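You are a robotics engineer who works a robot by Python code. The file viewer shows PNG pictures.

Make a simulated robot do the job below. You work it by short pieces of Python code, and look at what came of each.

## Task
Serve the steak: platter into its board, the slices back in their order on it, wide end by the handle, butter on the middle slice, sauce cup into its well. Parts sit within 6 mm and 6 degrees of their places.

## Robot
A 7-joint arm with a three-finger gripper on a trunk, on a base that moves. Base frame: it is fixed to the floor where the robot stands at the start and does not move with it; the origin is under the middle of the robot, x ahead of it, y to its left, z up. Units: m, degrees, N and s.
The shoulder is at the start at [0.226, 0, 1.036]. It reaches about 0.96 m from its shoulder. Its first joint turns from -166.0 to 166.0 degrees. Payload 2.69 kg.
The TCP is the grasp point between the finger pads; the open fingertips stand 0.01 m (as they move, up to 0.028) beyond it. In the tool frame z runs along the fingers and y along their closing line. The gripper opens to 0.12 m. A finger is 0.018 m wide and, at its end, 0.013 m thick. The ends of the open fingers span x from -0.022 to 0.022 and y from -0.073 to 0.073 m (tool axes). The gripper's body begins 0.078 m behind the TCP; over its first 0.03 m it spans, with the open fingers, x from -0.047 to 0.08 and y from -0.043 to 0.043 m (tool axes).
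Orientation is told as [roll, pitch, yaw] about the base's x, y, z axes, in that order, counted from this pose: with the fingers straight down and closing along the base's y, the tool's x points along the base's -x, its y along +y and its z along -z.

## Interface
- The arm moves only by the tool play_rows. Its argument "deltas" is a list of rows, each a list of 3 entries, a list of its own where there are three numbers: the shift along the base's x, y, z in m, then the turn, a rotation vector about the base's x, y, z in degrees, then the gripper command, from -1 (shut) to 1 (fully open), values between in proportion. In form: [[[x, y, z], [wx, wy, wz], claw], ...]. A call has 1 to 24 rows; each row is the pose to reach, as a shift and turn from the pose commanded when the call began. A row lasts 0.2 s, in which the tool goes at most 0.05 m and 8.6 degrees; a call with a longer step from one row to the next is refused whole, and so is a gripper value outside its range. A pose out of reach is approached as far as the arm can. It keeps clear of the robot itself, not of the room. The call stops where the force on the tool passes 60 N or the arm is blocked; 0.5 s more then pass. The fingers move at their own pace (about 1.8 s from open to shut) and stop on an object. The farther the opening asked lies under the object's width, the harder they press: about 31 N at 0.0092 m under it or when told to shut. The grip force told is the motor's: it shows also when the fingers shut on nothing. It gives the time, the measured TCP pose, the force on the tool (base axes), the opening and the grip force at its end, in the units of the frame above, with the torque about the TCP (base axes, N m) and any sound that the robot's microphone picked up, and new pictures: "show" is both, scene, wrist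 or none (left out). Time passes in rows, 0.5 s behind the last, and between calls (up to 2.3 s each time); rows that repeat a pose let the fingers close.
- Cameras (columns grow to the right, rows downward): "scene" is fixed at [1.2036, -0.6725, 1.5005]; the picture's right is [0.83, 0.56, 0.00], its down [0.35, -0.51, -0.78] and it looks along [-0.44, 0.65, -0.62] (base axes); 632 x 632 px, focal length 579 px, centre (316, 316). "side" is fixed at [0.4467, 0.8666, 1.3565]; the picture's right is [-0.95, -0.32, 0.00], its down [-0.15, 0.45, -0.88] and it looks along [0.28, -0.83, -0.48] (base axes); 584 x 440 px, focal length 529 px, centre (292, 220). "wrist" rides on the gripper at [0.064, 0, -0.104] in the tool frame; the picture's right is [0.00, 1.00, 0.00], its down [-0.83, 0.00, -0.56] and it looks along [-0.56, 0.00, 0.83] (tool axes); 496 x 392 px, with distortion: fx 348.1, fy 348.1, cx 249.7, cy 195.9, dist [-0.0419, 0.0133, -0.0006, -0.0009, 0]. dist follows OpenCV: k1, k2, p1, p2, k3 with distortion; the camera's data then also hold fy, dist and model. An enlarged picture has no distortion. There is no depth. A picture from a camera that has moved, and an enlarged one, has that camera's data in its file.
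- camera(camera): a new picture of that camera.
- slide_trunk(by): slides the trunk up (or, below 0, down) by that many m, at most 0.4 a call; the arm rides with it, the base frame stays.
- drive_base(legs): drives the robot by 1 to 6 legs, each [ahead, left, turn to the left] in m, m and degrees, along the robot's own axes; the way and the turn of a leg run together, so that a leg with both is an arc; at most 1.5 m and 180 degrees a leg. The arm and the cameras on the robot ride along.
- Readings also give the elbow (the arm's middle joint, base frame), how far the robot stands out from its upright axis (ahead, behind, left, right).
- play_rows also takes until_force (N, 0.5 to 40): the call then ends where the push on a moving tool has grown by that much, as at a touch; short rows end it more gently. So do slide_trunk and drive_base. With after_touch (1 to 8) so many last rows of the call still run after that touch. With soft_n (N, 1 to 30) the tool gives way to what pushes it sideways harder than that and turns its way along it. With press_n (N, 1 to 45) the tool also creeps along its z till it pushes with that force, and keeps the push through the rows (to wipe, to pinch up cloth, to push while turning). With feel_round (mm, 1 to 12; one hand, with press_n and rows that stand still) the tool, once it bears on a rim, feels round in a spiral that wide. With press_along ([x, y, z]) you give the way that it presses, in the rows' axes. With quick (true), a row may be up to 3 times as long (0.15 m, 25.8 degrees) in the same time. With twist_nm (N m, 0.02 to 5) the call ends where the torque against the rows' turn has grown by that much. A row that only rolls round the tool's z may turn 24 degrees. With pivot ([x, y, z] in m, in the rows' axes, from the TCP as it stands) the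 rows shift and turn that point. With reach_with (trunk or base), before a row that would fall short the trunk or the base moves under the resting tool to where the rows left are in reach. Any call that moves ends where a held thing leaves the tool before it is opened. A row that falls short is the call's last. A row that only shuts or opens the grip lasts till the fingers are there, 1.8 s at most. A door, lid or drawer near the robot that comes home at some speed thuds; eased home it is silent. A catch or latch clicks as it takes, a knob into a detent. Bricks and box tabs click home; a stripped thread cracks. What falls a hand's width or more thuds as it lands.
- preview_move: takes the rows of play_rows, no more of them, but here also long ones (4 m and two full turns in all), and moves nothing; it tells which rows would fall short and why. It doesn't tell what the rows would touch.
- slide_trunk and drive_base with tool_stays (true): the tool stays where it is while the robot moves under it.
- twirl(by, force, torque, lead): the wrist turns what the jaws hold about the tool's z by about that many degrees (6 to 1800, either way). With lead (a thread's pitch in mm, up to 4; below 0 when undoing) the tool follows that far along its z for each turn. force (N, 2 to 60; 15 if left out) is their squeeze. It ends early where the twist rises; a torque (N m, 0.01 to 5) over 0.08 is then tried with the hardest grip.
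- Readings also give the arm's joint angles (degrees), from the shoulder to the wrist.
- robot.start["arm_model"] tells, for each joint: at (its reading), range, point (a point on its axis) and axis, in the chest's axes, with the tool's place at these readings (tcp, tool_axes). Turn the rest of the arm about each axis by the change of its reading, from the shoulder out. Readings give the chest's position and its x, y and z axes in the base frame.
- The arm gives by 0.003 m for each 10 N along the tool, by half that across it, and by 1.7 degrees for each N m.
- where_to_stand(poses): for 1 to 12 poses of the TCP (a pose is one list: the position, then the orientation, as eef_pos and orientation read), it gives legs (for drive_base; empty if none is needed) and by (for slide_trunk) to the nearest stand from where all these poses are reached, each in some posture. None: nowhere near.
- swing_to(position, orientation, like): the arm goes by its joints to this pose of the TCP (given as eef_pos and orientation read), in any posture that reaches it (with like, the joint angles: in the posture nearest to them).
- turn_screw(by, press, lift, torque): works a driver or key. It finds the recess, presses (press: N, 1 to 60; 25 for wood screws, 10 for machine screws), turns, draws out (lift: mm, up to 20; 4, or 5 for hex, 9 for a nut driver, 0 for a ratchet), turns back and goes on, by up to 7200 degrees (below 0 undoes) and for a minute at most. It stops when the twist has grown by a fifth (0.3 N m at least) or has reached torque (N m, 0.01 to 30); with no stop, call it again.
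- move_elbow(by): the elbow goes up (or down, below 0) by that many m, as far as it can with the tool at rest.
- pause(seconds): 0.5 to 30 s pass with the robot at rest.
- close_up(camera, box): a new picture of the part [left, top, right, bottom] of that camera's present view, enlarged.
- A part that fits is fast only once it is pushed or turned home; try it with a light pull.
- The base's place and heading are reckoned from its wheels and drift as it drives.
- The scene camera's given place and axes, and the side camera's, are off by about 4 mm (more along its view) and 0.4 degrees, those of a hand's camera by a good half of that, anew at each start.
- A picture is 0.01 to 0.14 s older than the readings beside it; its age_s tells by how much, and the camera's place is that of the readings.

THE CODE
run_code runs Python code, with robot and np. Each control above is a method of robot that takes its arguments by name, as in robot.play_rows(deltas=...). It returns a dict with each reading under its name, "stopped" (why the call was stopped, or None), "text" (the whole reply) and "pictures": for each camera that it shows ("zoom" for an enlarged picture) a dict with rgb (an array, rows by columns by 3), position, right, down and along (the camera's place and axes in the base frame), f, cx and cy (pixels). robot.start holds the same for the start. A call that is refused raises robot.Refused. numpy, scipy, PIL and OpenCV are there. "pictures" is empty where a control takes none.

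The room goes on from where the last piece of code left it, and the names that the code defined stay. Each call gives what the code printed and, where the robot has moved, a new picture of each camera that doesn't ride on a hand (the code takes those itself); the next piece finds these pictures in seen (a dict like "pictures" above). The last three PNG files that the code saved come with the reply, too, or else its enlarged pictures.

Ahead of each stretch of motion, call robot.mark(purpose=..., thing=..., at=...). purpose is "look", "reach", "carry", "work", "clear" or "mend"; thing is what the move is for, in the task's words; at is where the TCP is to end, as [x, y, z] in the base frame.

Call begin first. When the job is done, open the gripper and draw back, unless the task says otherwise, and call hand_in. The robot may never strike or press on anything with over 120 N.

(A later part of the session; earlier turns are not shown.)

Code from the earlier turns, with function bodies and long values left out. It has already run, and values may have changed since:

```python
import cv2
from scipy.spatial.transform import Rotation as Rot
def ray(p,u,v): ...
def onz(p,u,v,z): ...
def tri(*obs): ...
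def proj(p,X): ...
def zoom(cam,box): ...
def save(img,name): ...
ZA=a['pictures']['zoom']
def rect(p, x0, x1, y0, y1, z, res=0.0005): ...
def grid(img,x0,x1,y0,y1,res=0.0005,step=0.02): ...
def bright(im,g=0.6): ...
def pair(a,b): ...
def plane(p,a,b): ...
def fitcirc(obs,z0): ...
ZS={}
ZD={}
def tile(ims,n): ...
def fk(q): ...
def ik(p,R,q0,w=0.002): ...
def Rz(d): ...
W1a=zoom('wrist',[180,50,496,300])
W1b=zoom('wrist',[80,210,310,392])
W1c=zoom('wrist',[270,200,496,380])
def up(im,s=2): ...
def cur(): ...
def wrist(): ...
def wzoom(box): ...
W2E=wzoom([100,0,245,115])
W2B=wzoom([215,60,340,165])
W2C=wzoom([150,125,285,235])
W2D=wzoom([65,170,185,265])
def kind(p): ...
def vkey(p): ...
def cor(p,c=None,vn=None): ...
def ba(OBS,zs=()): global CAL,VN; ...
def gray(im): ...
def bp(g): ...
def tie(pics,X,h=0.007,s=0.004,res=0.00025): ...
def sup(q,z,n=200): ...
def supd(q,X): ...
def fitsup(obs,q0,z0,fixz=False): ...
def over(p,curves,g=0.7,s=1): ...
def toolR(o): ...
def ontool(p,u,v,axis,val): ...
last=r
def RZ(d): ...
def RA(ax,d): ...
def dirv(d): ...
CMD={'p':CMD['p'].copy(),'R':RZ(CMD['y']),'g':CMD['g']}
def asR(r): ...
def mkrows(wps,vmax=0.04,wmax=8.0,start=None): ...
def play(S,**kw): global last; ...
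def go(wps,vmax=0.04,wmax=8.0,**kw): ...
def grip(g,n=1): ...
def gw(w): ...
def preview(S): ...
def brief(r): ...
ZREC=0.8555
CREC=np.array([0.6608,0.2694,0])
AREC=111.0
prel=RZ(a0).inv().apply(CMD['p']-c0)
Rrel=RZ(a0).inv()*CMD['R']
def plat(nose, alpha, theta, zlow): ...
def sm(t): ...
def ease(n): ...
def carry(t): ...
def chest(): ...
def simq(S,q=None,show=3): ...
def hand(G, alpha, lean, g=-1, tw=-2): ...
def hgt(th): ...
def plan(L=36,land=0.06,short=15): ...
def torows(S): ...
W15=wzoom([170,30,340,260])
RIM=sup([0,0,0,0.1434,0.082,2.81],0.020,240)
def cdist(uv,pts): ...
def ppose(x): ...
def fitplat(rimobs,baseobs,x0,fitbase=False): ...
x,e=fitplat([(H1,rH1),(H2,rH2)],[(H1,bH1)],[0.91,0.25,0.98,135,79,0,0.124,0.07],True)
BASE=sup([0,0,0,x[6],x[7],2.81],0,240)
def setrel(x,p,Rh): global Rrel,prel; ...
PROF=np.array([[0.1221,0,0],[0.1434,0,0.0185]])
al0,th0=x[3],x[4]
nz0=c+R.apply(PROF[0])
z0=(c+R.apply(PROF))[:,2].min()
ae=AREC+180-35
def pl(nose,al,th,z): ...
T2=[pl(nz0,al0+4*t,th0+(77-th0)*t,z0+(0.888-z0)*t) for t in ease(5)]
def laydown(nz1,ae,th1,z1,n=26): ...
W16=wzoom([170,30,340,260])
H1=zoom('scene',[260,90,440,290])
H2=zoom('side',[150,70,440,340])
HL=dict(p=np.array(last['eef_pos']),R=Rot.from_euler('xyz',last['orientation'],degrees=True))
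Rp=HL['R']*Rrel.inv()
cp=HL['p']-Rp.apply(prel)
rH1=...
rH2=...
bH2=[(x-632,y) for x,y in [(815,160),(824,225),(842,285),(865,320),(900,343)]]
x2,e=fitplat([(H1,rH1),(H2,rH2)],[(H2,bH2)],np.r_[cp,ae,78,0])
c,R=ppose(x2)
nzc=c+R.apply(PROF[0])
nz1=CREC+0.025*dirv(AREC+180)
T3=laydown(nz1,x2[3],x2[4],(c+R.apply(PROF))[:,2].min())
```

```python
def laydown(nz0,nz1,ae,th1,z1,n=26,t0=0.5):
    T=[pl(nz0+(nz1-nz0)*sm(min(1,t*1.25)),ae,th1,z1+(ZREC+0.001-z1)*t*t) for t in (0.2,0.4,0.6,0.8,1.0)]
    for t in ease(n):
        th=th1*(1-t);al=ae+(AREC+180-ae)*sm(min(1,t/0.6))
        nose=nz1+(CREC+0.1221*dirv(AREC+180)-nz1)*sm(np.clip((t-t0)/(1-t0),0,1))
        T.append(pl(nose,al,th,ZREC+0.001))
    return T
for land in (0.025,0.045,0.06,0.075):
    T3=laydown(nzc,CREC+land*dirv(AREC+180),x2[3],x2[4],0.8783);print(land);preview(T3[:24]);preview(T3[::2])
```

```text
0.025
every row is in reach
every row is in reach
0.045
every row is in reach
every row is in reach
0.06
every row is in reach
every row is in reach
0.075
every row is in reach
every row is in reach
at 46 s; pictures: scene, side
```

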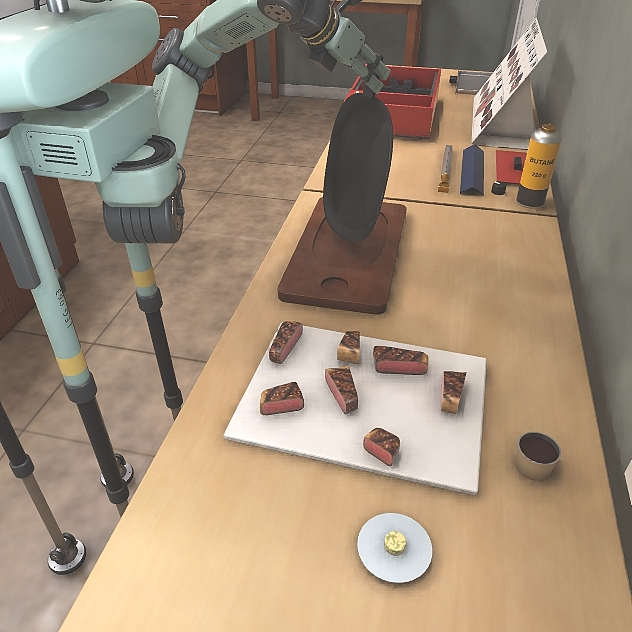

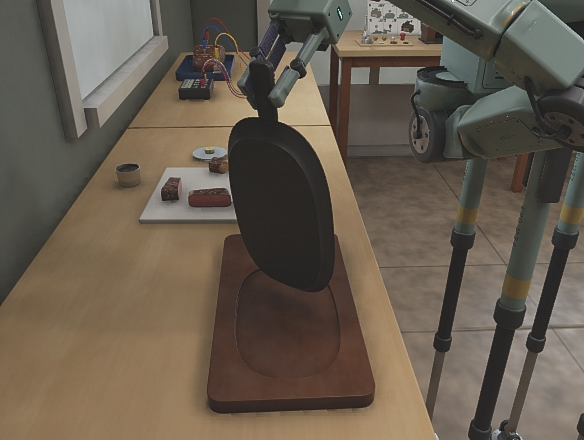

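```python
T3=laydown(nzc,CREC+0.075*dirv(AREC+180),x2[3],x2[4],0.8783,n=28)
play(T3[:14]);
if not last['stopped']: play(T3[14:28])
H1=zoom('scene',[270,150,420,300]);H2=zoom('side',[170,225,430,420]);HL=dict(p=np.array(last['eef_pos']),R=Rot.from_euler('xyz',last['orientation'],degrees=True))
Rp=HL['R']*Rrel.inv();cp=HL['p']-Rp.apply(prel);print(cp,Rp.as_euler('ZYX',degrees=True))
save(pair(over(H1,[(cp+Rp.apply(RIM))[::3]],.6),over(H2,[(cp+Rp.apply(RIM))[::3]],.6)),'b.png')
```

```text
None t 49.6 p [0.6842, 0.3404, 1.1371] o [-1.2, 28.8, -91.7] F [-1.4, 2.5, -0.8]  T [-0.09, 0.33, -0.22] w 0.0273 30.9 q [-96.0, 112.1, 58.4, 103.0, 89.9, 110.3, -77.1] err [-1.5  0.6 -0.8]
None t 52.8 p [0.5955, 0.4356, 0.9437] o [0.5, -17.6, -70.4] F [-0.9, 2.6, -2.9]  T [-0.2, -0.09, -0.01] w 0.0273 30.6 q [-96.8, 102.3, 86.7, 68.5, 63.4, 104.7, -65.8] err [ 0.3 -2.  -2.1]
[0.6594 0.2723 0.8786] [-68.962    9.5415   0.0609]
at 53 s; pictures: scene, side, b.png
```

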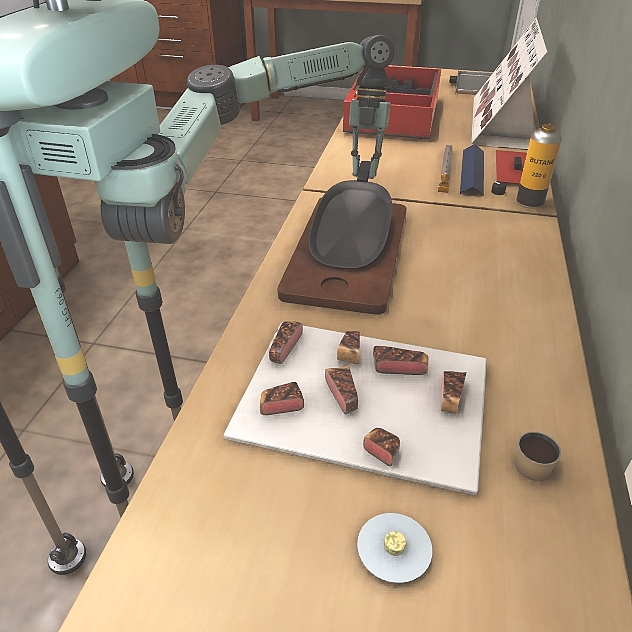

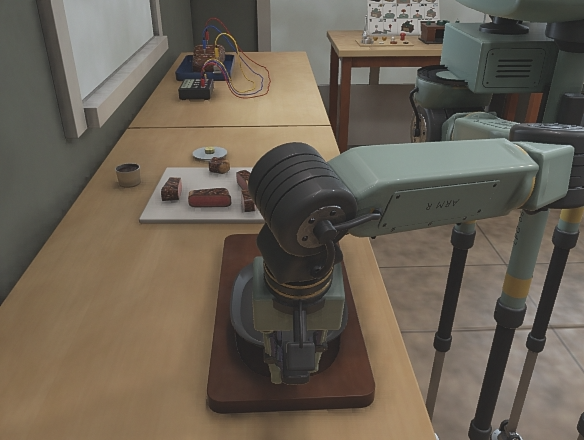

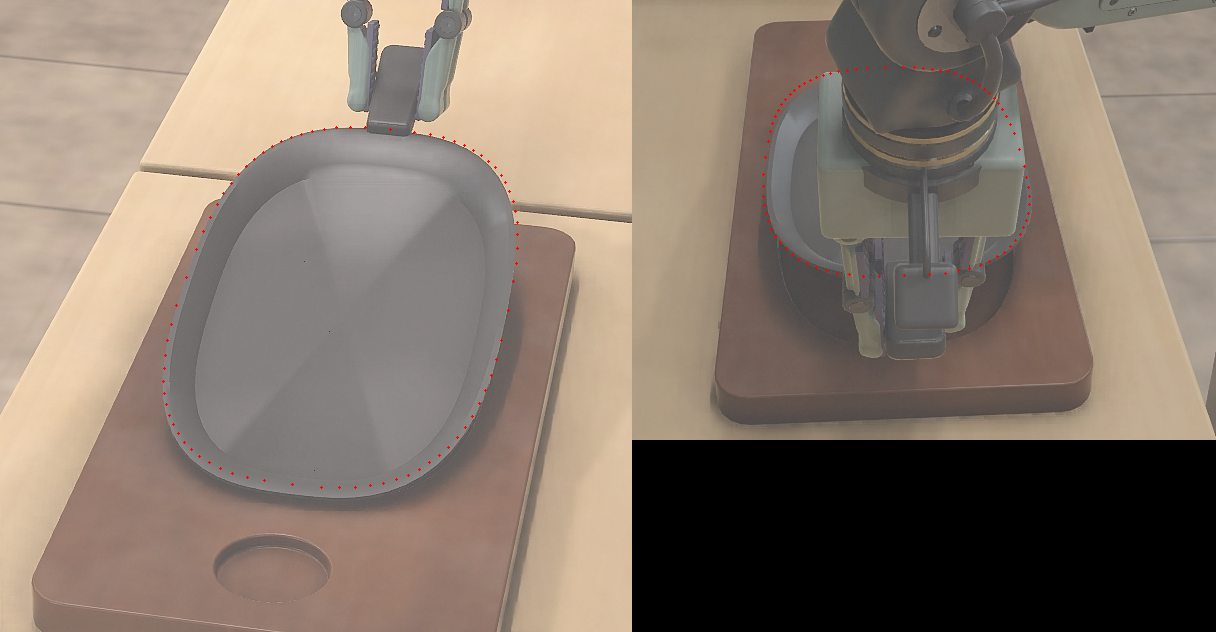

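```python
rH1=[(163,400),(167,340),(190,265),(220,198),(255,155),(300,133),(345,128),(440,140),(485,163),(510,200),(515,250),(505,335),(487,410),(455,460),(405,490),(345,498),(260,491),(200,470),(172,438)]
rH2=[(x-632,y) for x,y in [(764,190),(768,135),(782,100),(810,78),(772,235),(800,262),(830,272),(1031,200),(1022,238),(1000,258)]]
x3,e=fitplat([(H1,rH1),(H2,rH2)],[],np.r_[cp,291,9.5,0]);print(x3,e)
c,R=ppose(x3);print('lowest',(c+R.apply(BASE))[:,2].min());pr_old,Rr_old=prel.copy(),Rrel
setrel(x3,HL['p'],HL['R'])
nzc=c+R.apply(PROF[0]);print('nose',(nzc-CREC)@dirv(AREC+180),(nzc-CREC)@dirv(AREC-90))
save(pair(over(H1,[(c+R.apply(RIM))[::3]],.6),over(H2,[(c+R.apply(RIM))[::3]],.6)),'b.png')
print(pl(CREC+0.1221*dirv(AREC+180),291,0,ZREC)[0],T3[-1][0])
```

```text
[  0.6603   0.2713   0.8753 292.4524   9.9161   0.1977] 0.0009363688977858292
lowest 0.8542849587871613
prel [-0.1857  0.003   0.0369] rel [  0.8309 -27.5133  -2.9627]
nose 0.11824339032771865 0.003277060532402915
[0.597  0.4438 0.8924] [0.594  0.4406 0.8916]
at 53 s; pictures: b.png
```

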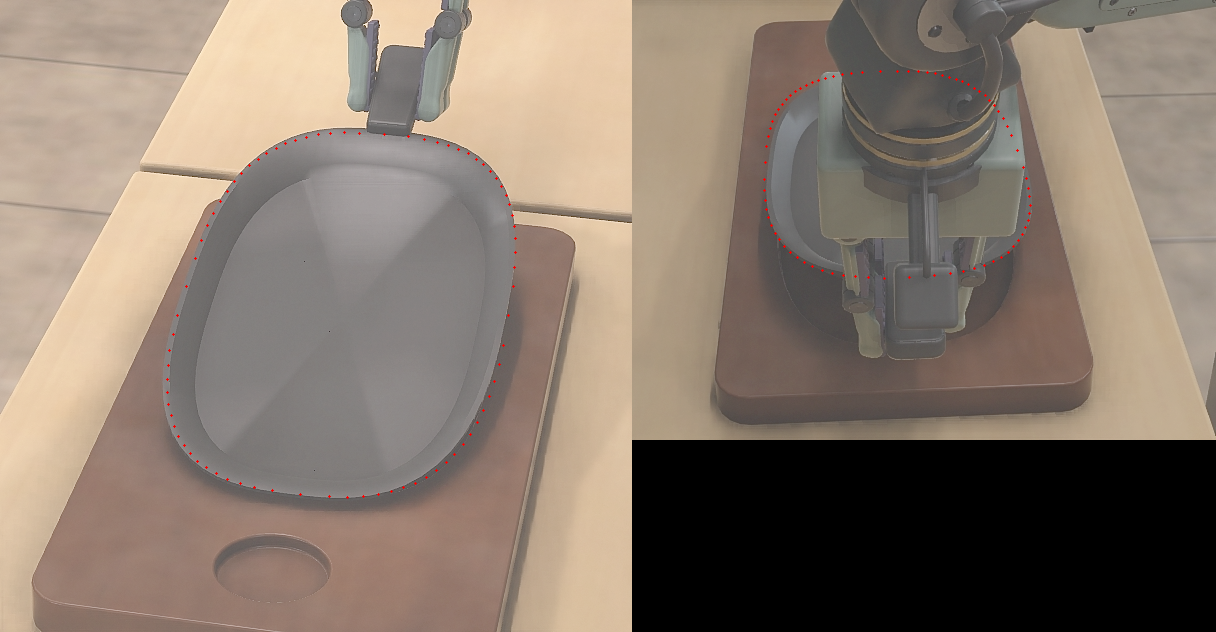

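```python
pf=np.array([0.5952,0.4418,0.8925]);Rf=T3[-1][1]
S=[(p+(pf-T3[-1][0])*(i+1)/5,r,g) for i,(p,r,g) in enumerate(T3[28:])]
play(S)
H1=zoom('scene',[270,170,420,320]);H2=zoom('side',[170,225,430,420])
save(pair(over(H1,[(CREC+[0,0,ZREC]+RZ(291).apply(RIM))[::3]],.6),over(H2,[(CREC+[0,0,ZREC]+RZ(291).apply(RIM))[::3]],.6)),'b.png')
```

```text
None t 54.1 p [0.5941, 0.4396, 0.8916] o [1.1, -27.8, -70.9] F [-1.4, 2.1, -3.1]  T [-0.1, -0.16, -0.28] w 0.0273 30.7 q [-93.0, 95.6, 89.1, 58.9, 61.2, 107.8, -60.4] err [-1.1 -2.2 -0.9]
at 54 s; pictures: scene, side, b.png
```

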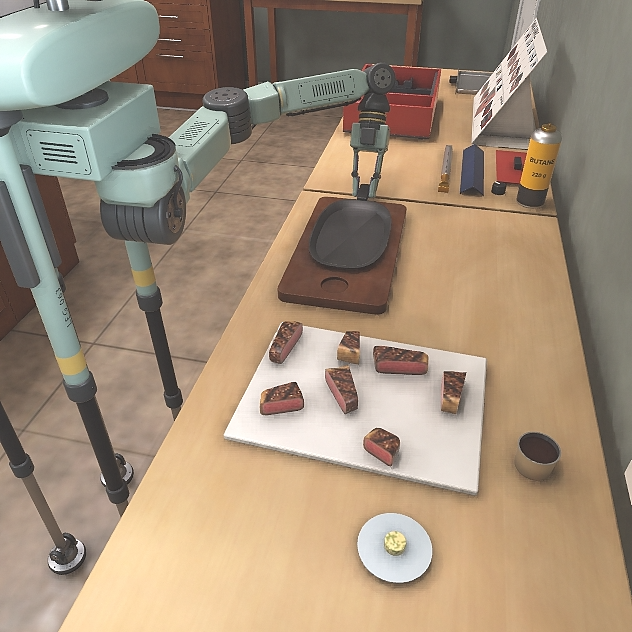

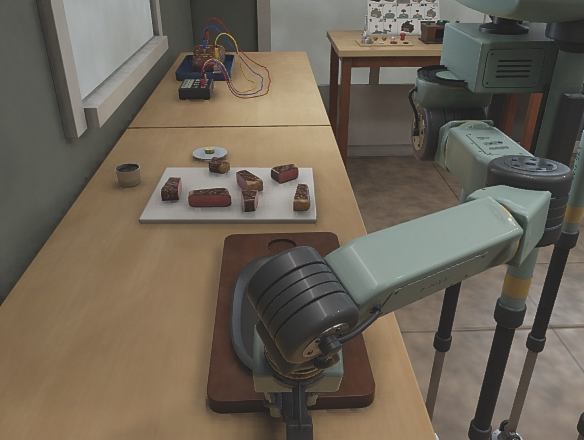

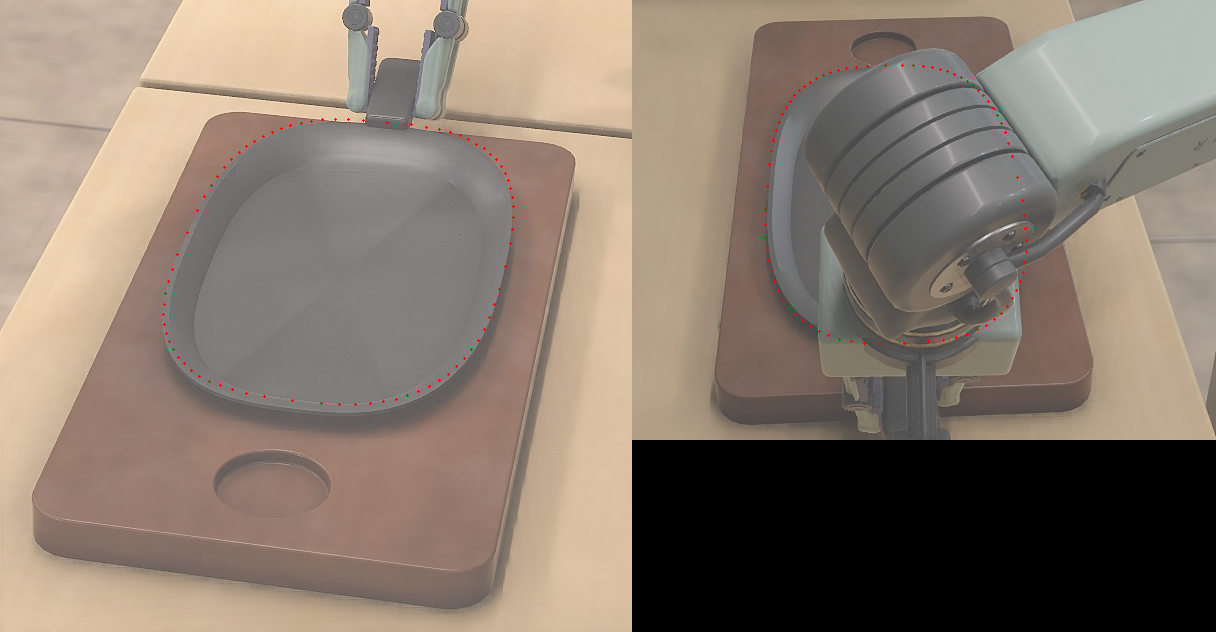

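```python
go([(CMD['p']+0.003*dirv(AREC)+[0,0,-0.0035],CMD['R'],-1)],vmax=0.0025)
H1=zoom('scene',[270,170,420,320])
save(pair(over(H1,[(CREC+[0,0,0.8535]+RZ(291).apply(RIM))[::3]],.6),bright(zoom('side',[190,250,290,400])['rgb'],.6)),'b.png')
```

```text
None t 55.0 p [0.5945, 0.4422, 0.8894] o [0.9, -27.6, -70.7] F [1.9, -2.7, -0.9]  T [-0.08, -0.2, -0.15] w 0.0273 31.2 q [-92.6, 95.5, 89.3, 58.0, 61.5, 107.9, -59.9] err [ 0.4 -2.4  0.4]
at 55 s; pictures: scene, side, b.png
```

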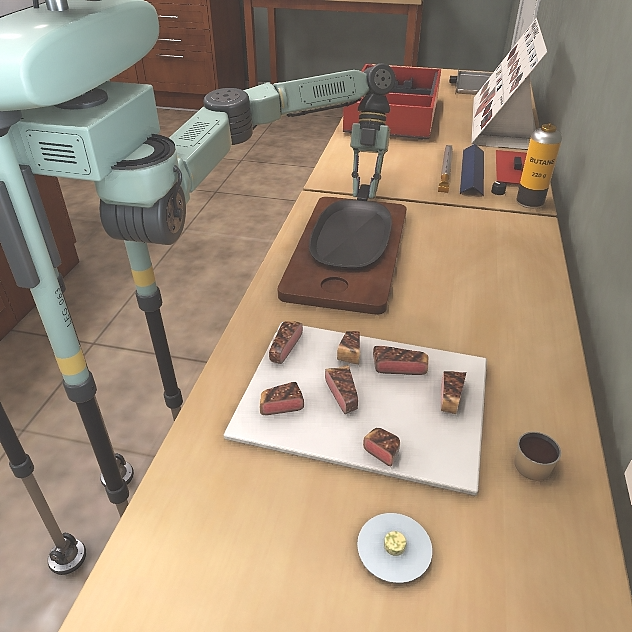

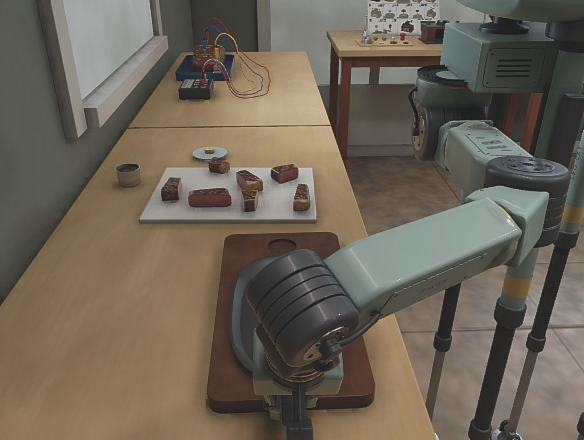

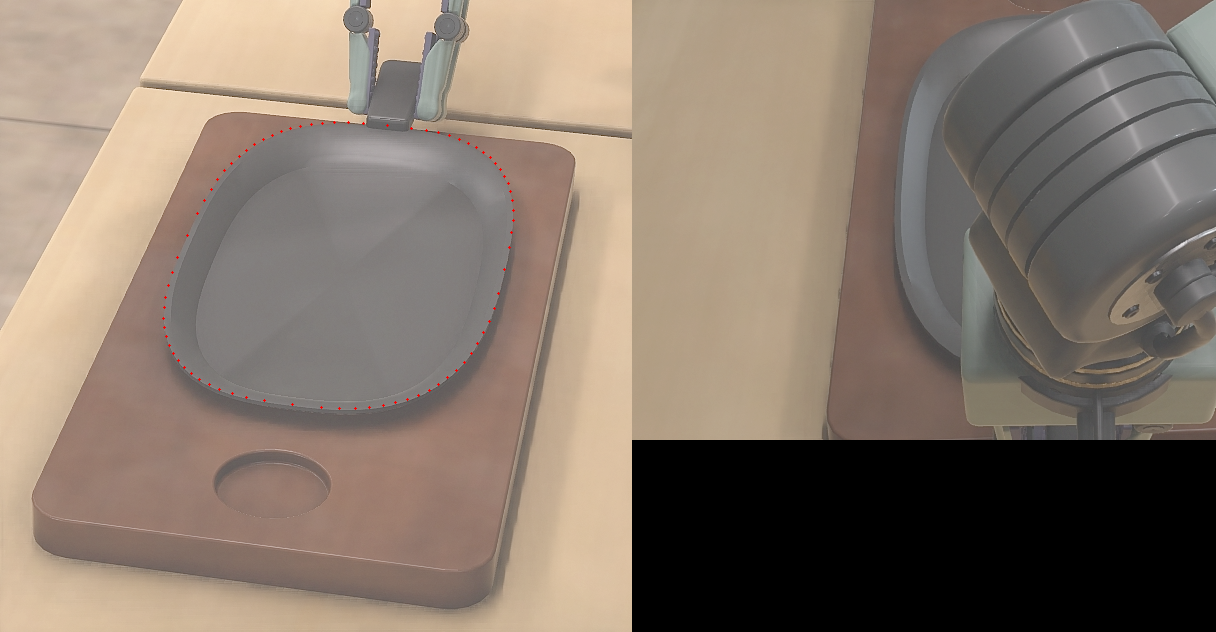

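```python
ZT=0.8814
def rectl(p,c,ang,z,hx=0.03,hy=0.055,res=0.00025):
    # local: picture up = fat direction (ang), right = toward the narrow end (ang-90)
    a=np.arange(hy,-hy,-res);b=np.arange(-hx,hx,res);A,B=np.meshgrid(a,b,indexing='ij')
    P=np.array([c[0],c[1],z])+A.reshape(-1,1)*dirv(ang)+B.reshape(-1,1)*dirv(ang-90)
    uv=proj(cor(p),P).astype(np.float32).reshape(A.shape+(2,))
    return cv2.remap(p['rgb'],uv[...,0],uv[...,1],cv2.INTER_CUBIC)
SL={'A':([0.749,-0.099],104),'C':([0.927,-0.038],24),'E':([0.886,-0.138],138),'D':([1.025,-0.052],-74),'B':([0.851,-0.052],-69),'F':([0.823,-0.209],-130),'G':([0.992,-0.201],172)}
best={'A':W1a,'C':W2C,'E':W2E,'D':W2D,'B':W2B,'F':W1a,'G':W1b}
def ticks(im):
    im=np.ascontiguousarray(im)
    for k in range(20,im.shape[0],40): cv2.line(im,(0,k),(5,k),(0,0,255),1)
    return im
rows=[]
for src in (ZS,best,ZD):
    rows.append(np.hstack([ticks(bright(rectl(src[k],*SL[k],ZT),0.8 if src is ZS else 0.65)) for k in SL]))
save(np.vstack(rows),'a.png');print(rows[0].shape)
```

```text
(440, 1680, 3)
at 55 s; pictures: a.png
```

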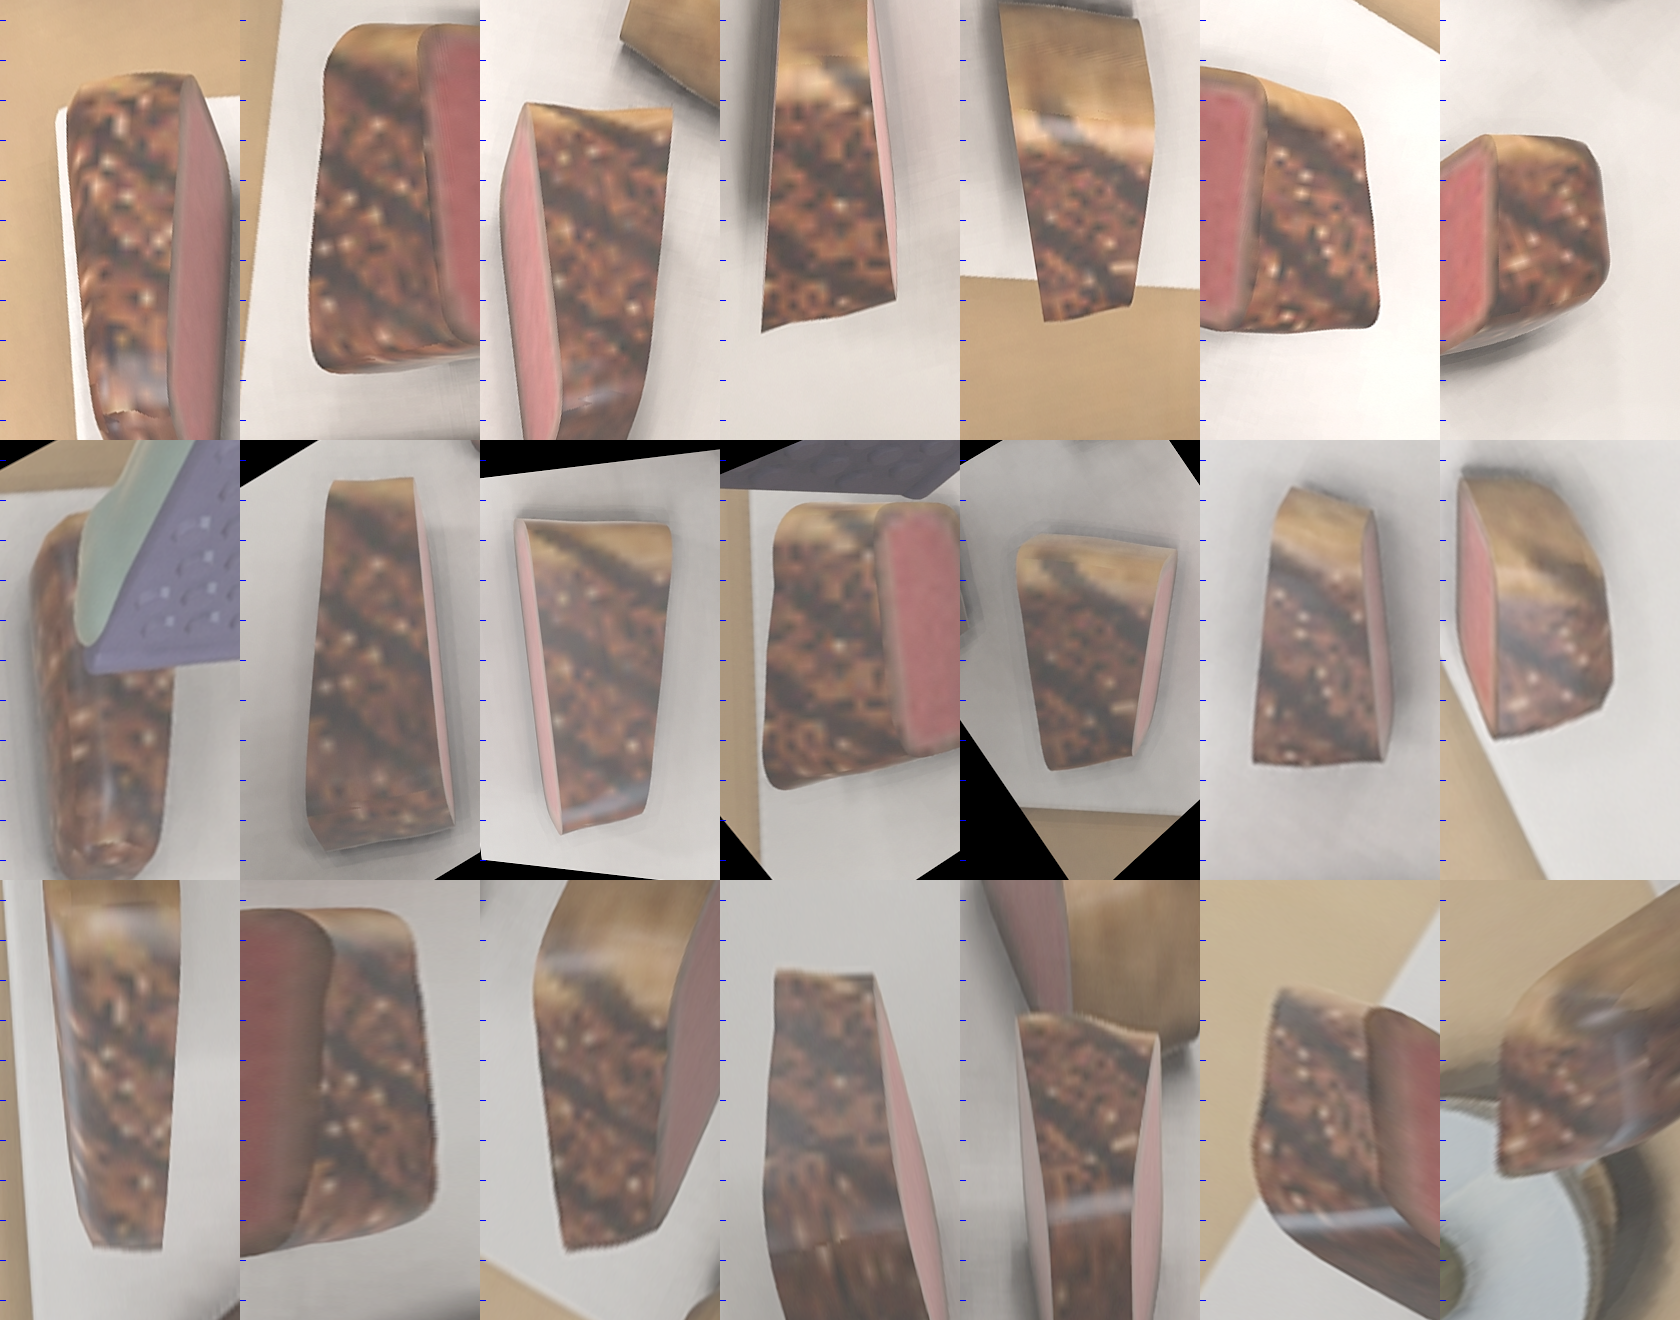

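```python
def L2W(k,u,v):
    c,ang=SL[k];return np.array([c[0],c[1],0])+(220-v)*0.00025*dirv(ang)+(u-120)*0.00025*dirv(ang-90)
LINES={'AR':((180,100),(167,370)),'CL':((85,62),(67,345)),'CR':((174,60),(200,345)),'EL':((47,100),(82,385)),'ER':((192,110),(167,355)),
'DL':((57,100),(42,330)),'DR':((150,80),(173,290)),'BL':((57,120),(85,320)),'BR':((195,150),(172,303)),'FL':((70,110),(53,320)),'FR':((163,130),(180,305)),'GL':((57,160),(58,295))}
def faceframe(n):
    a,b=[L2W(n[0],*q) for q in LINES[n]];d=(a-b)/np.linalg.norm(a-b);return (a+b)/2,d
def rectface(p,n,res=0.00025):
    m,d=faceframe(n);s=np.arange(-0.055,0.055,res);z=np.arange(0.890,0.840,-res);Z,S_=np.meshgrid(z,s,indexing='ij')
    P=m+S_.reshape(-1,1)*d+Z.reshape(-1,1)*np.array([0,0,1.])
    uv=proj(cor(p),P).astype(np.float32).reshape(Z.shape+(2,))
    im=bright(cv2.remap(p['rgb'],uv[...,0],uv[...,1],cv2.INTER_CUBIC),0.75).copy();cv2.putText(im,n,(2,14),0,0.5,(0,0,255),1);return im
views=[('AR',ZS['A']),('CL',ZD['C']),('CR',ZS['C']),('EL',ZS['E']),('EL',W1c),('ER',ZD['E']),('DR',W2D),('DR',W1c),('BL',ZD['B']),('BR',W2B),('BR',ZD['B']),('FL',ZS['F']),('FR',ZD['F']),('FR',W1a),('GL',ZS['G']),('GL',W1b)]
save(tile([rectface(p,n) for n,p in views],4),'a.png')
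```

```text
at 55 s; pictures: a.png
```

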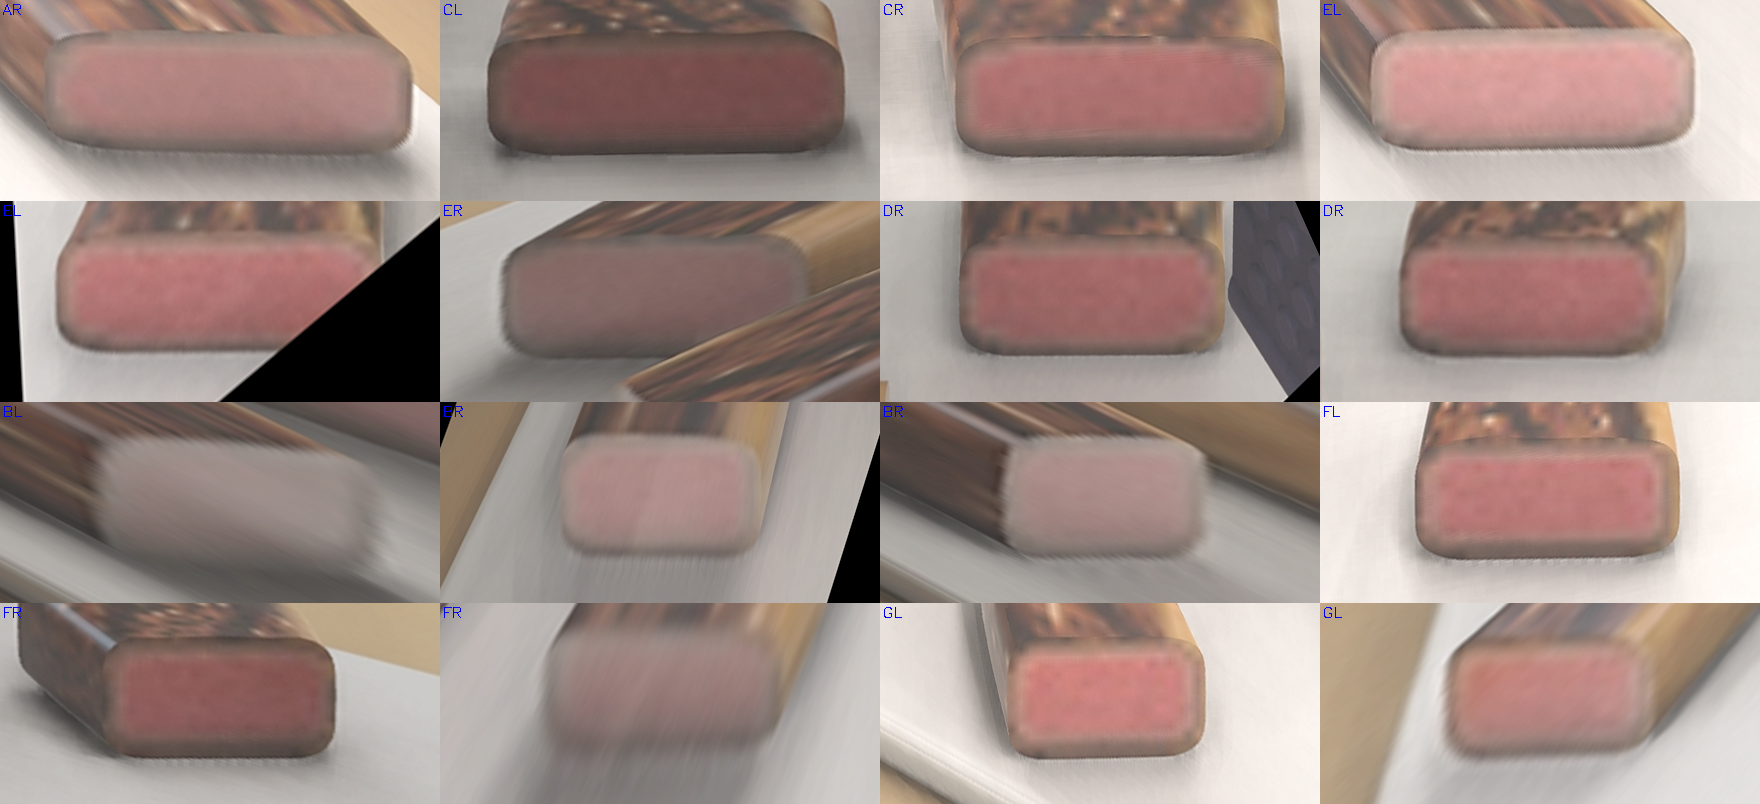

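```python
FACE={'AR':(2.3,90.5),'CL':(1.6,89.5),'CR':(4.9,81.5),'EL':(-1.8,81),'ER':(-1.1,76),'DL':(2.2,75.5),'DR':(-1.9,66.2),'FL':(1.9,66),'FR':(0,57.8),'BL':(1.2,57.5),'BR':(0.9,50),'GL':(1.6,49.5)}
ORDER='ACEDFBG'
def face(n):
    m,d=faceframe(n);o,l=FACE[n];return m+d*o/1000,d,l/1000
def ang(d): return np.degrees(np.arctan2(d[1],d[0]))
def poly(k):
    if k=='A':
        m,d,l=face('AR');return np.array([m+d*l/2,m-d*l/2]+[L2W('A',*q) for q in [(125,418),(100,408),(86,370),(66,125),(78,78),(110,62)]])
    if k=='G':
        m,d,l=face('GL');return np.array([m-d*l/2,m+d*l/2]+[L2W('G',*q) for q in [(135,138),(158,160),(170,215),(170,255),(150,288)]])
    m,d,l=face(k+'L');m2,d2,l2=face(k+'R');return np.array([m+d*l/2,m2+d2*l2/2,m2-d2*l2/2,m-d*l/2])
def assemble(gap=0.0):
    T={'A':(90-ang(face('AR')[1]),None)};T['A']=(T['A'][0],-Rz(T['A'][0])@face('AR')[0])
    for a_,b_ in zip(ORDER[:-1],ORDER[1:]):
        m,d,_=face(a_+'R');r,t=T[a_];m=Rz(r)@m+t;d=Rz(r)@d;m2,d2,_=face(b_+'L')
        r2=ang(d)-ang(d2);T[b_]=(r2,m+gap*Rz(-90)@d-Rz(r2)@m2)
    return T
def mosaic(T,src,x0=-0.04,x1=0.2,y0=-0.07,y1=0.07,res=0.0002):
    xs=np.arange(x0,x1,res);ys=np.arange(y1,y0,-res);X,Y=np.meshgrid(xs,ys);out=np.full(X.shape+(3,),230,np.uint8)
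    for k in ORDER:
        r,t=T[k];P=(np.stack([X.ravel(),Y.ravel(),0*X.ravel()],1)-t)@Rz(r);P[:,2]=ZT
        p=src[k];uv=proj(cor(p),P).astype(np.float32).reshape(X.shape+(2,));im=bright(cv2.remap(p['rgb'],uv[...,0],uv[...,1],cv2.INTER_CUBIC),0.85 if kind(p)=='s' else 0.6)
        Q=poly(k)@Rz(r).T+t;m=np.zeros(X.shape,np.uint8);cv2.fillPoly(m,[np.round(np.stack([(Q[:,0]-x0)/res,(y1-Q[:,1])/res],1)).astype(np.int32)],1);out[m>0]=im[m>0]
    return out
T=assemble()
save(mosaic(T,ZS),'a.png')
for k in ORDER[:-1]:
    m,d,l=face(k+'R');r,t=T[k];print(k,Rz(r)@m+t,round(ang(Rz(r)@d),1),l)
```

```text
A [0. 0. 0.] 90.0 0.0905
C [0.0269 0.0053 0.    ] 98.9 0.0815
E [0.0552 0.0094 0.    ] 86.0 0.076
D [0.0833 0.0127 0.    ] 96.0 0.06620000000000001
F [0.1106 0.0152 0.    ] 106.2 0.0578
B [0.1391 0.0174 0.    ] 89.7 0.05
at 55 s; pictures: a.png
```

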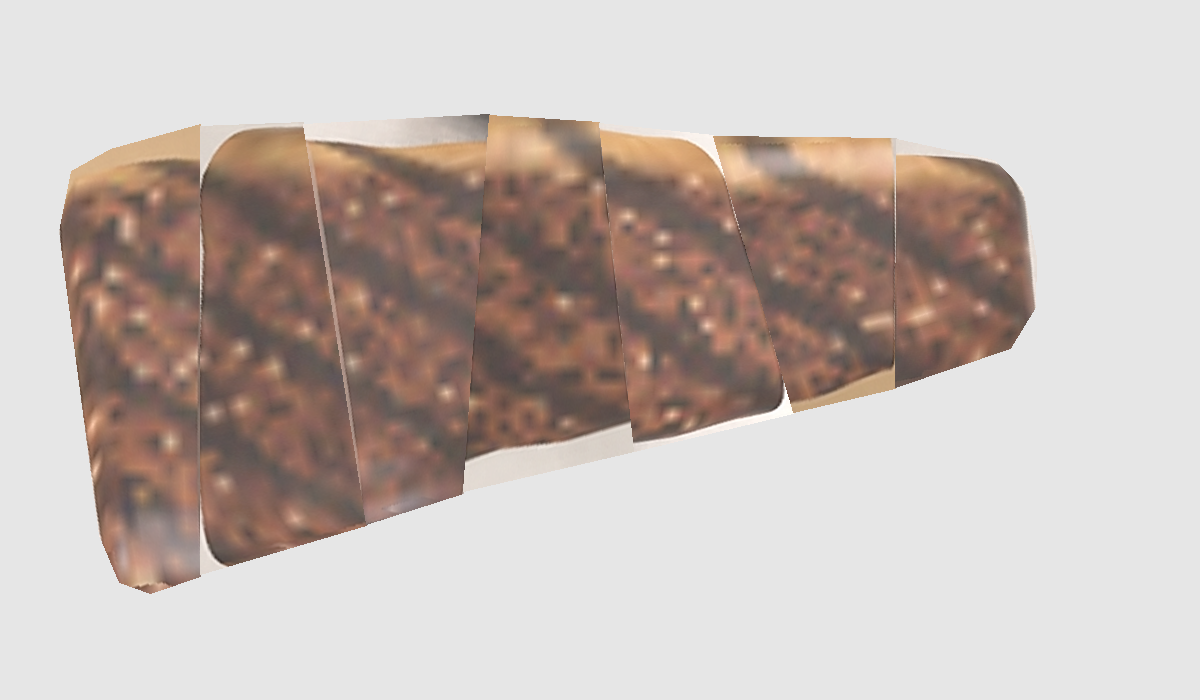

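```python
def steakframe(gap):
    T=assemble(gap);m0=Rz(T['A'][0])@face('AR')[0]+T['A'][1];m1=Rz(T['B'][0])@face('BR')[0]+T['B'][1];a=ang(m1-m0)
    T={k:(r-a,Rz(-a)@(t-m0)) for k,(r,t) in T.items()}
    P=np.vstack([poly(k)@Rz(r).T+t for k,(r,t) in T.items()]);mid=(P[:,0].max()+P[:,0].min())/2;print('length',np.ptp(P[:,0]),'lat',P[:,1].min(),P[:,1].max())
    return {k:(r,t-[mid,0,0]) for k,(r,t) in T.items()}
TS=steakframe(0.0005)   # steak frame: +x toward the narrow end, +y the fat side
def dense(P,n=40): return np.vstack([np.linspace(a,b,n) for a,b in zip(P,np.roll(P,-1,0))])
def ext(w): return 0.028-0.063*(1-np.sqrt(1-min(0.99,(max(w-0.032,0)/2/0.063))**2))
GR={}
for k in ORDER:
    r,t=TS[k];P=dense(poly(k)@Rz(r).T+t);cx=(P[:,0].max()+P[:,0].min())/2
    xs=cx-({'G':0.003,'A':0.0}.get(k,0.006));dx=np.abs(P[:,0]-xs)
    top=P[dx<=0.009][:,1].max();bot=P[(dx>=0.004)&(dx<=0.022)][:,1].min()
    gs=np.array([xs,(top+bot)/2,0]);g0=Rz(-r)@(gs-t);yaw=(180-r)%360
    GR[k]=dict(gs=gs,g0=g0,w=top-bot,yaw=yaw);print(k,'grip',g0,'yaw',round(yaw,1),'w',round(top-bot,4),'steak x',np.round([P[:,0].min(),xs,P[:,0].max()],4))
im=rect(cor(ZA),0.68,1.10,-0.30,0.06,ZT,0.0004).copy()
def px(P): return np.round(np.stack([(0.06-P[:,1])/0.0004,(1.10-P[:,0])/0.0004],1)).astype(np.int32)
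for k in ORDER:
    cv2.polylines(im,[px(poly(k))],True,(0,0,255),1);g=GR[k];h=g['w']/2+0.007
    for xa,xb,ya,yb in [(-.009,.009,-h,-h-.013),(.004,.022,h,h+.013),(-.004,-.022,h,h+.013)]:
        cv2.polylines(im,[px(g['g0']+np.array([[xa,ya,0],[xb,ya,0],[xb,yb,0],[xa,yb,0]])@Rz(g['yaw']).T)],True,(0,160,0),1)
    cv2.putText(im,k,tuple(int(v) for v in px(g['g0'][None])[0]),0,0.6,(255,255,0),2)
save(im,'a.png')
```

```text
length 0.19619422962552785 lat -0.04698363678095502 0.04490335626376607
A grip [ 0.7537 -0.1017  0.    ] yaw 198.3 w 0.0909 steak x [-0.0981 -0.0828 -0.0675]
C grip [ 0.9304 -0.0306  0.    ] yaw 117.5 w 0.0888 steak x [-0.0781 -0.0671 -0.044 ]
E grip [ 0.8893 -0.1441  0.    ] yaw 233.2 w 0.0807 steak x [-0.046  -0.0334 -0.0088]
D grip [ 1.0383 -0.0524  0.    ] yaw 23.3 w 0.0741 steak x [-0.0229 -0.0108  0.0132]
F grip [ 0.8251 -0.214   0.    ] yaw 316.5 w 0.0659 steak x [0.0125 0.0228 0.0451]
B grip [ 0.8559 -0.0514  0.    ] yaw 19.9 w 0.0555 steak x [0.0365 0.0486 0.0728]
G grip [ 0.9901 -0.2071  0.    ] yaw 269.9 w 0.0491 steak x [0.0668 0.0795 0.0981]
at 55 s; pictures: a.png
```

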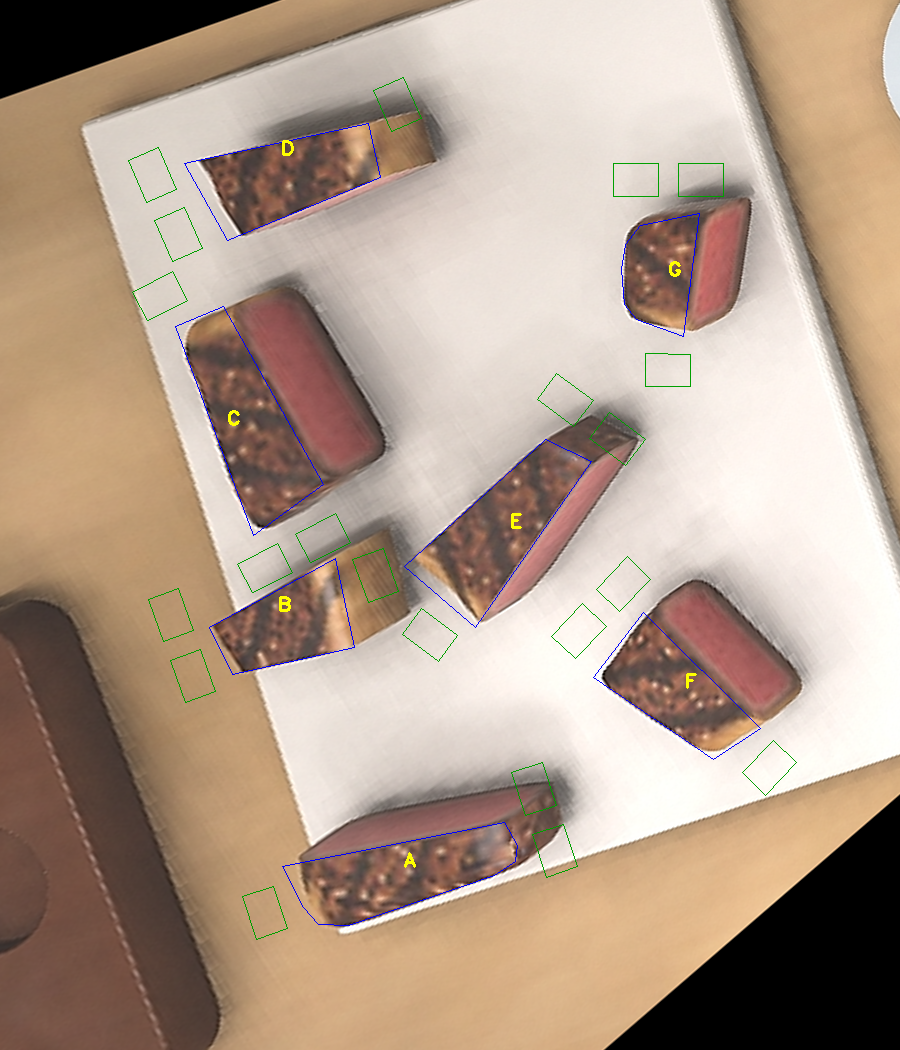

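```python
def cyaw():
    return CMD.get('y')
def travel(p0,y0,g0,p1,y1,g1,zc,vmax=0.047,wmax=8.3,R0_=None):
    # one flowing stretch: eased shift and turn, with an arched height
    p0=np.array(p0,float);p1=np.array(p1,float)
    for n in range(2,80):
        ts=np.linspace(0,1,n+1);e=0.75*ts+0.25*sm(ts);ey=0.9*ts+0.1*sm(ts)
        P=p0+(p1-p0)*e[:,None];P[:,2]+=np.maximum(0,zc-P[:,2])*np.sin(np.pi*e)**0.6 if zc else 0
        Y=y0+(y1-y0)*ey;Rs=[RZ(y) for y in Y]
        if R0_ is not None:
            w=(R0_*RZ(y0).inv()).as_rotvec();Rs=[Rot.from_rotvec(w*(1-sm(min(1,t*1.6))))*r for t,r in zip(ts,Rs)]
        if np.linalg.norm(np.diff(P,axis=0),axis=1).max()<=vmax and max(np.degrees((b*a.inv()).magnitude()) for a,b in zip(Rs[:-1],Rs[1:]))<=wmax: break
    return [(P[i],Rs[i],g0+(g1-g0)*min(1,ts[i]*1.5)) for i in range(1,n+1)]
ZB_=0.8512
def pickpose(k):
    g=GR[k];tip={'A':0.015,'C':0.009}.get(k,0.008)
    p=g['g0'].copy();p[2]=ZB_+tip+ext(g['w']);return p
YP={'G':269.9,'B':19.9,'F':-43.5,'D':23.3,'E':233.2,'C':117.5,'A':198.3}
k='G';pk=pickpose(k);go_=gw(GR[k]['w']+0.015)
zt=CMD['R'].apply([0,0,-1]);p1=CMD['p']-0.045*zt+[0,0,0.01]
Sa=mkrows([(p1,CMD['R'],gw(0.05))],vmax=0.03,start=(CMD['p'],CMD['R'],gw(0.045)))
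Sb=travel(p1,289,gw(0.05),pk+[0,0,0.04],YP[k],go_,0.98,R0_=CMD['R'])
simq(Sa+Sb,show=4);preview(Sa+Sb)
robot.mark(purpose='clear',thing='platter',at=[round(float(v),3) for v in p1])
grip(gw(0.045));play(Sa)
robot.mark(purpose='reach',thing='slice (narrow end)',at=[round(float(v),3) for v in pk])
play(Sb);CMD['y']=YP[k]
WG=wzoom([130,0,370,190]);Q1=zoom('scene',[280,175,420,315]);Q2=zoom('side',[170,225,430,420])
save(over(WG,[dense(poly('G'),8)+[0,0,ZT],dense(poly('G'),8)+[0,0,0.866]],.7,2),'a.png')
save(pair(over(Q1,[(CREC+[0,0,0.8535]+RZ(291).apply(RIM))[::3]],.6),over(Q2,[(CREC+[0,0,0.8535]+RZ(291).apply(RIM))[::3]],.6)),'b.png')
```

```text
3 [0.622 0.406 0.957] [-95. 101.  85.  68.  57. 108. -68.] 0.0 elb [0.36 0.22 1.11]
7 [0.706 0.265 0.974] [-98. 108.  79. 102.  57.  94. -92.] 0.0 elb [0.35 0.21 1.15]
11 [0.8   0.108 0.98 ] [ -82.  119.   78.  118.   57.   85. -117.] 0.0 elb [0.45 0.2  1.22]
15 [ 0.893 -0.046  0.97 ] [ -53.  124.   85.  113.   57.   81. -134.] 0.0 elb [0.6  0.16 1.24]
19 [ 0.973 -0.179  0.943] [ -24.  121.   96.   99.   60.   81. -142.] 0.0 elb [0.72 0.08 1.22]
every row is in reach
None t 56.3 p [0.5955, 0.4429, 0.8886] o [0.8, -27.3, -70.1] F [0.6, -0.1, 0.3] [0.22, -0.12, -0.2] T [0.0, -0.01, -0.04] w 0.045 0.0 q [-92.7, 95.5, 89.4, 58.2, 61.8, 107.3, -60.4] err [ 1.4 -1.7 -0.4]
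None t 57.2 p [0.5879, 0.4621, 0.9385] o [0.8, -27.2, -70.3] F [-0.7, 0.0, -0.1]  T [-0.04, 0.02, 0.0] w 0.0495 0.0 q [-88.5, 100.7, 91.5, 47.8, 58.3, 112.2, -55.7] err [ 1.1 -1.7 -0.5]
None t 61.7 p [0.989, -0.2085, 0.9237] o [0.2, 0.1, -90.2] F [0.7, -0.3, -0.8]  T [0.03, 0.04, 0.01] w 0.0642 0.1 q [-19.2, 108.7, 88.5, 95.5, 71.5, 89.6, -146.7] err [-1.1 -1.4 -2.9]
at 62 s; pictures: scene, side, a.png, b.png
```

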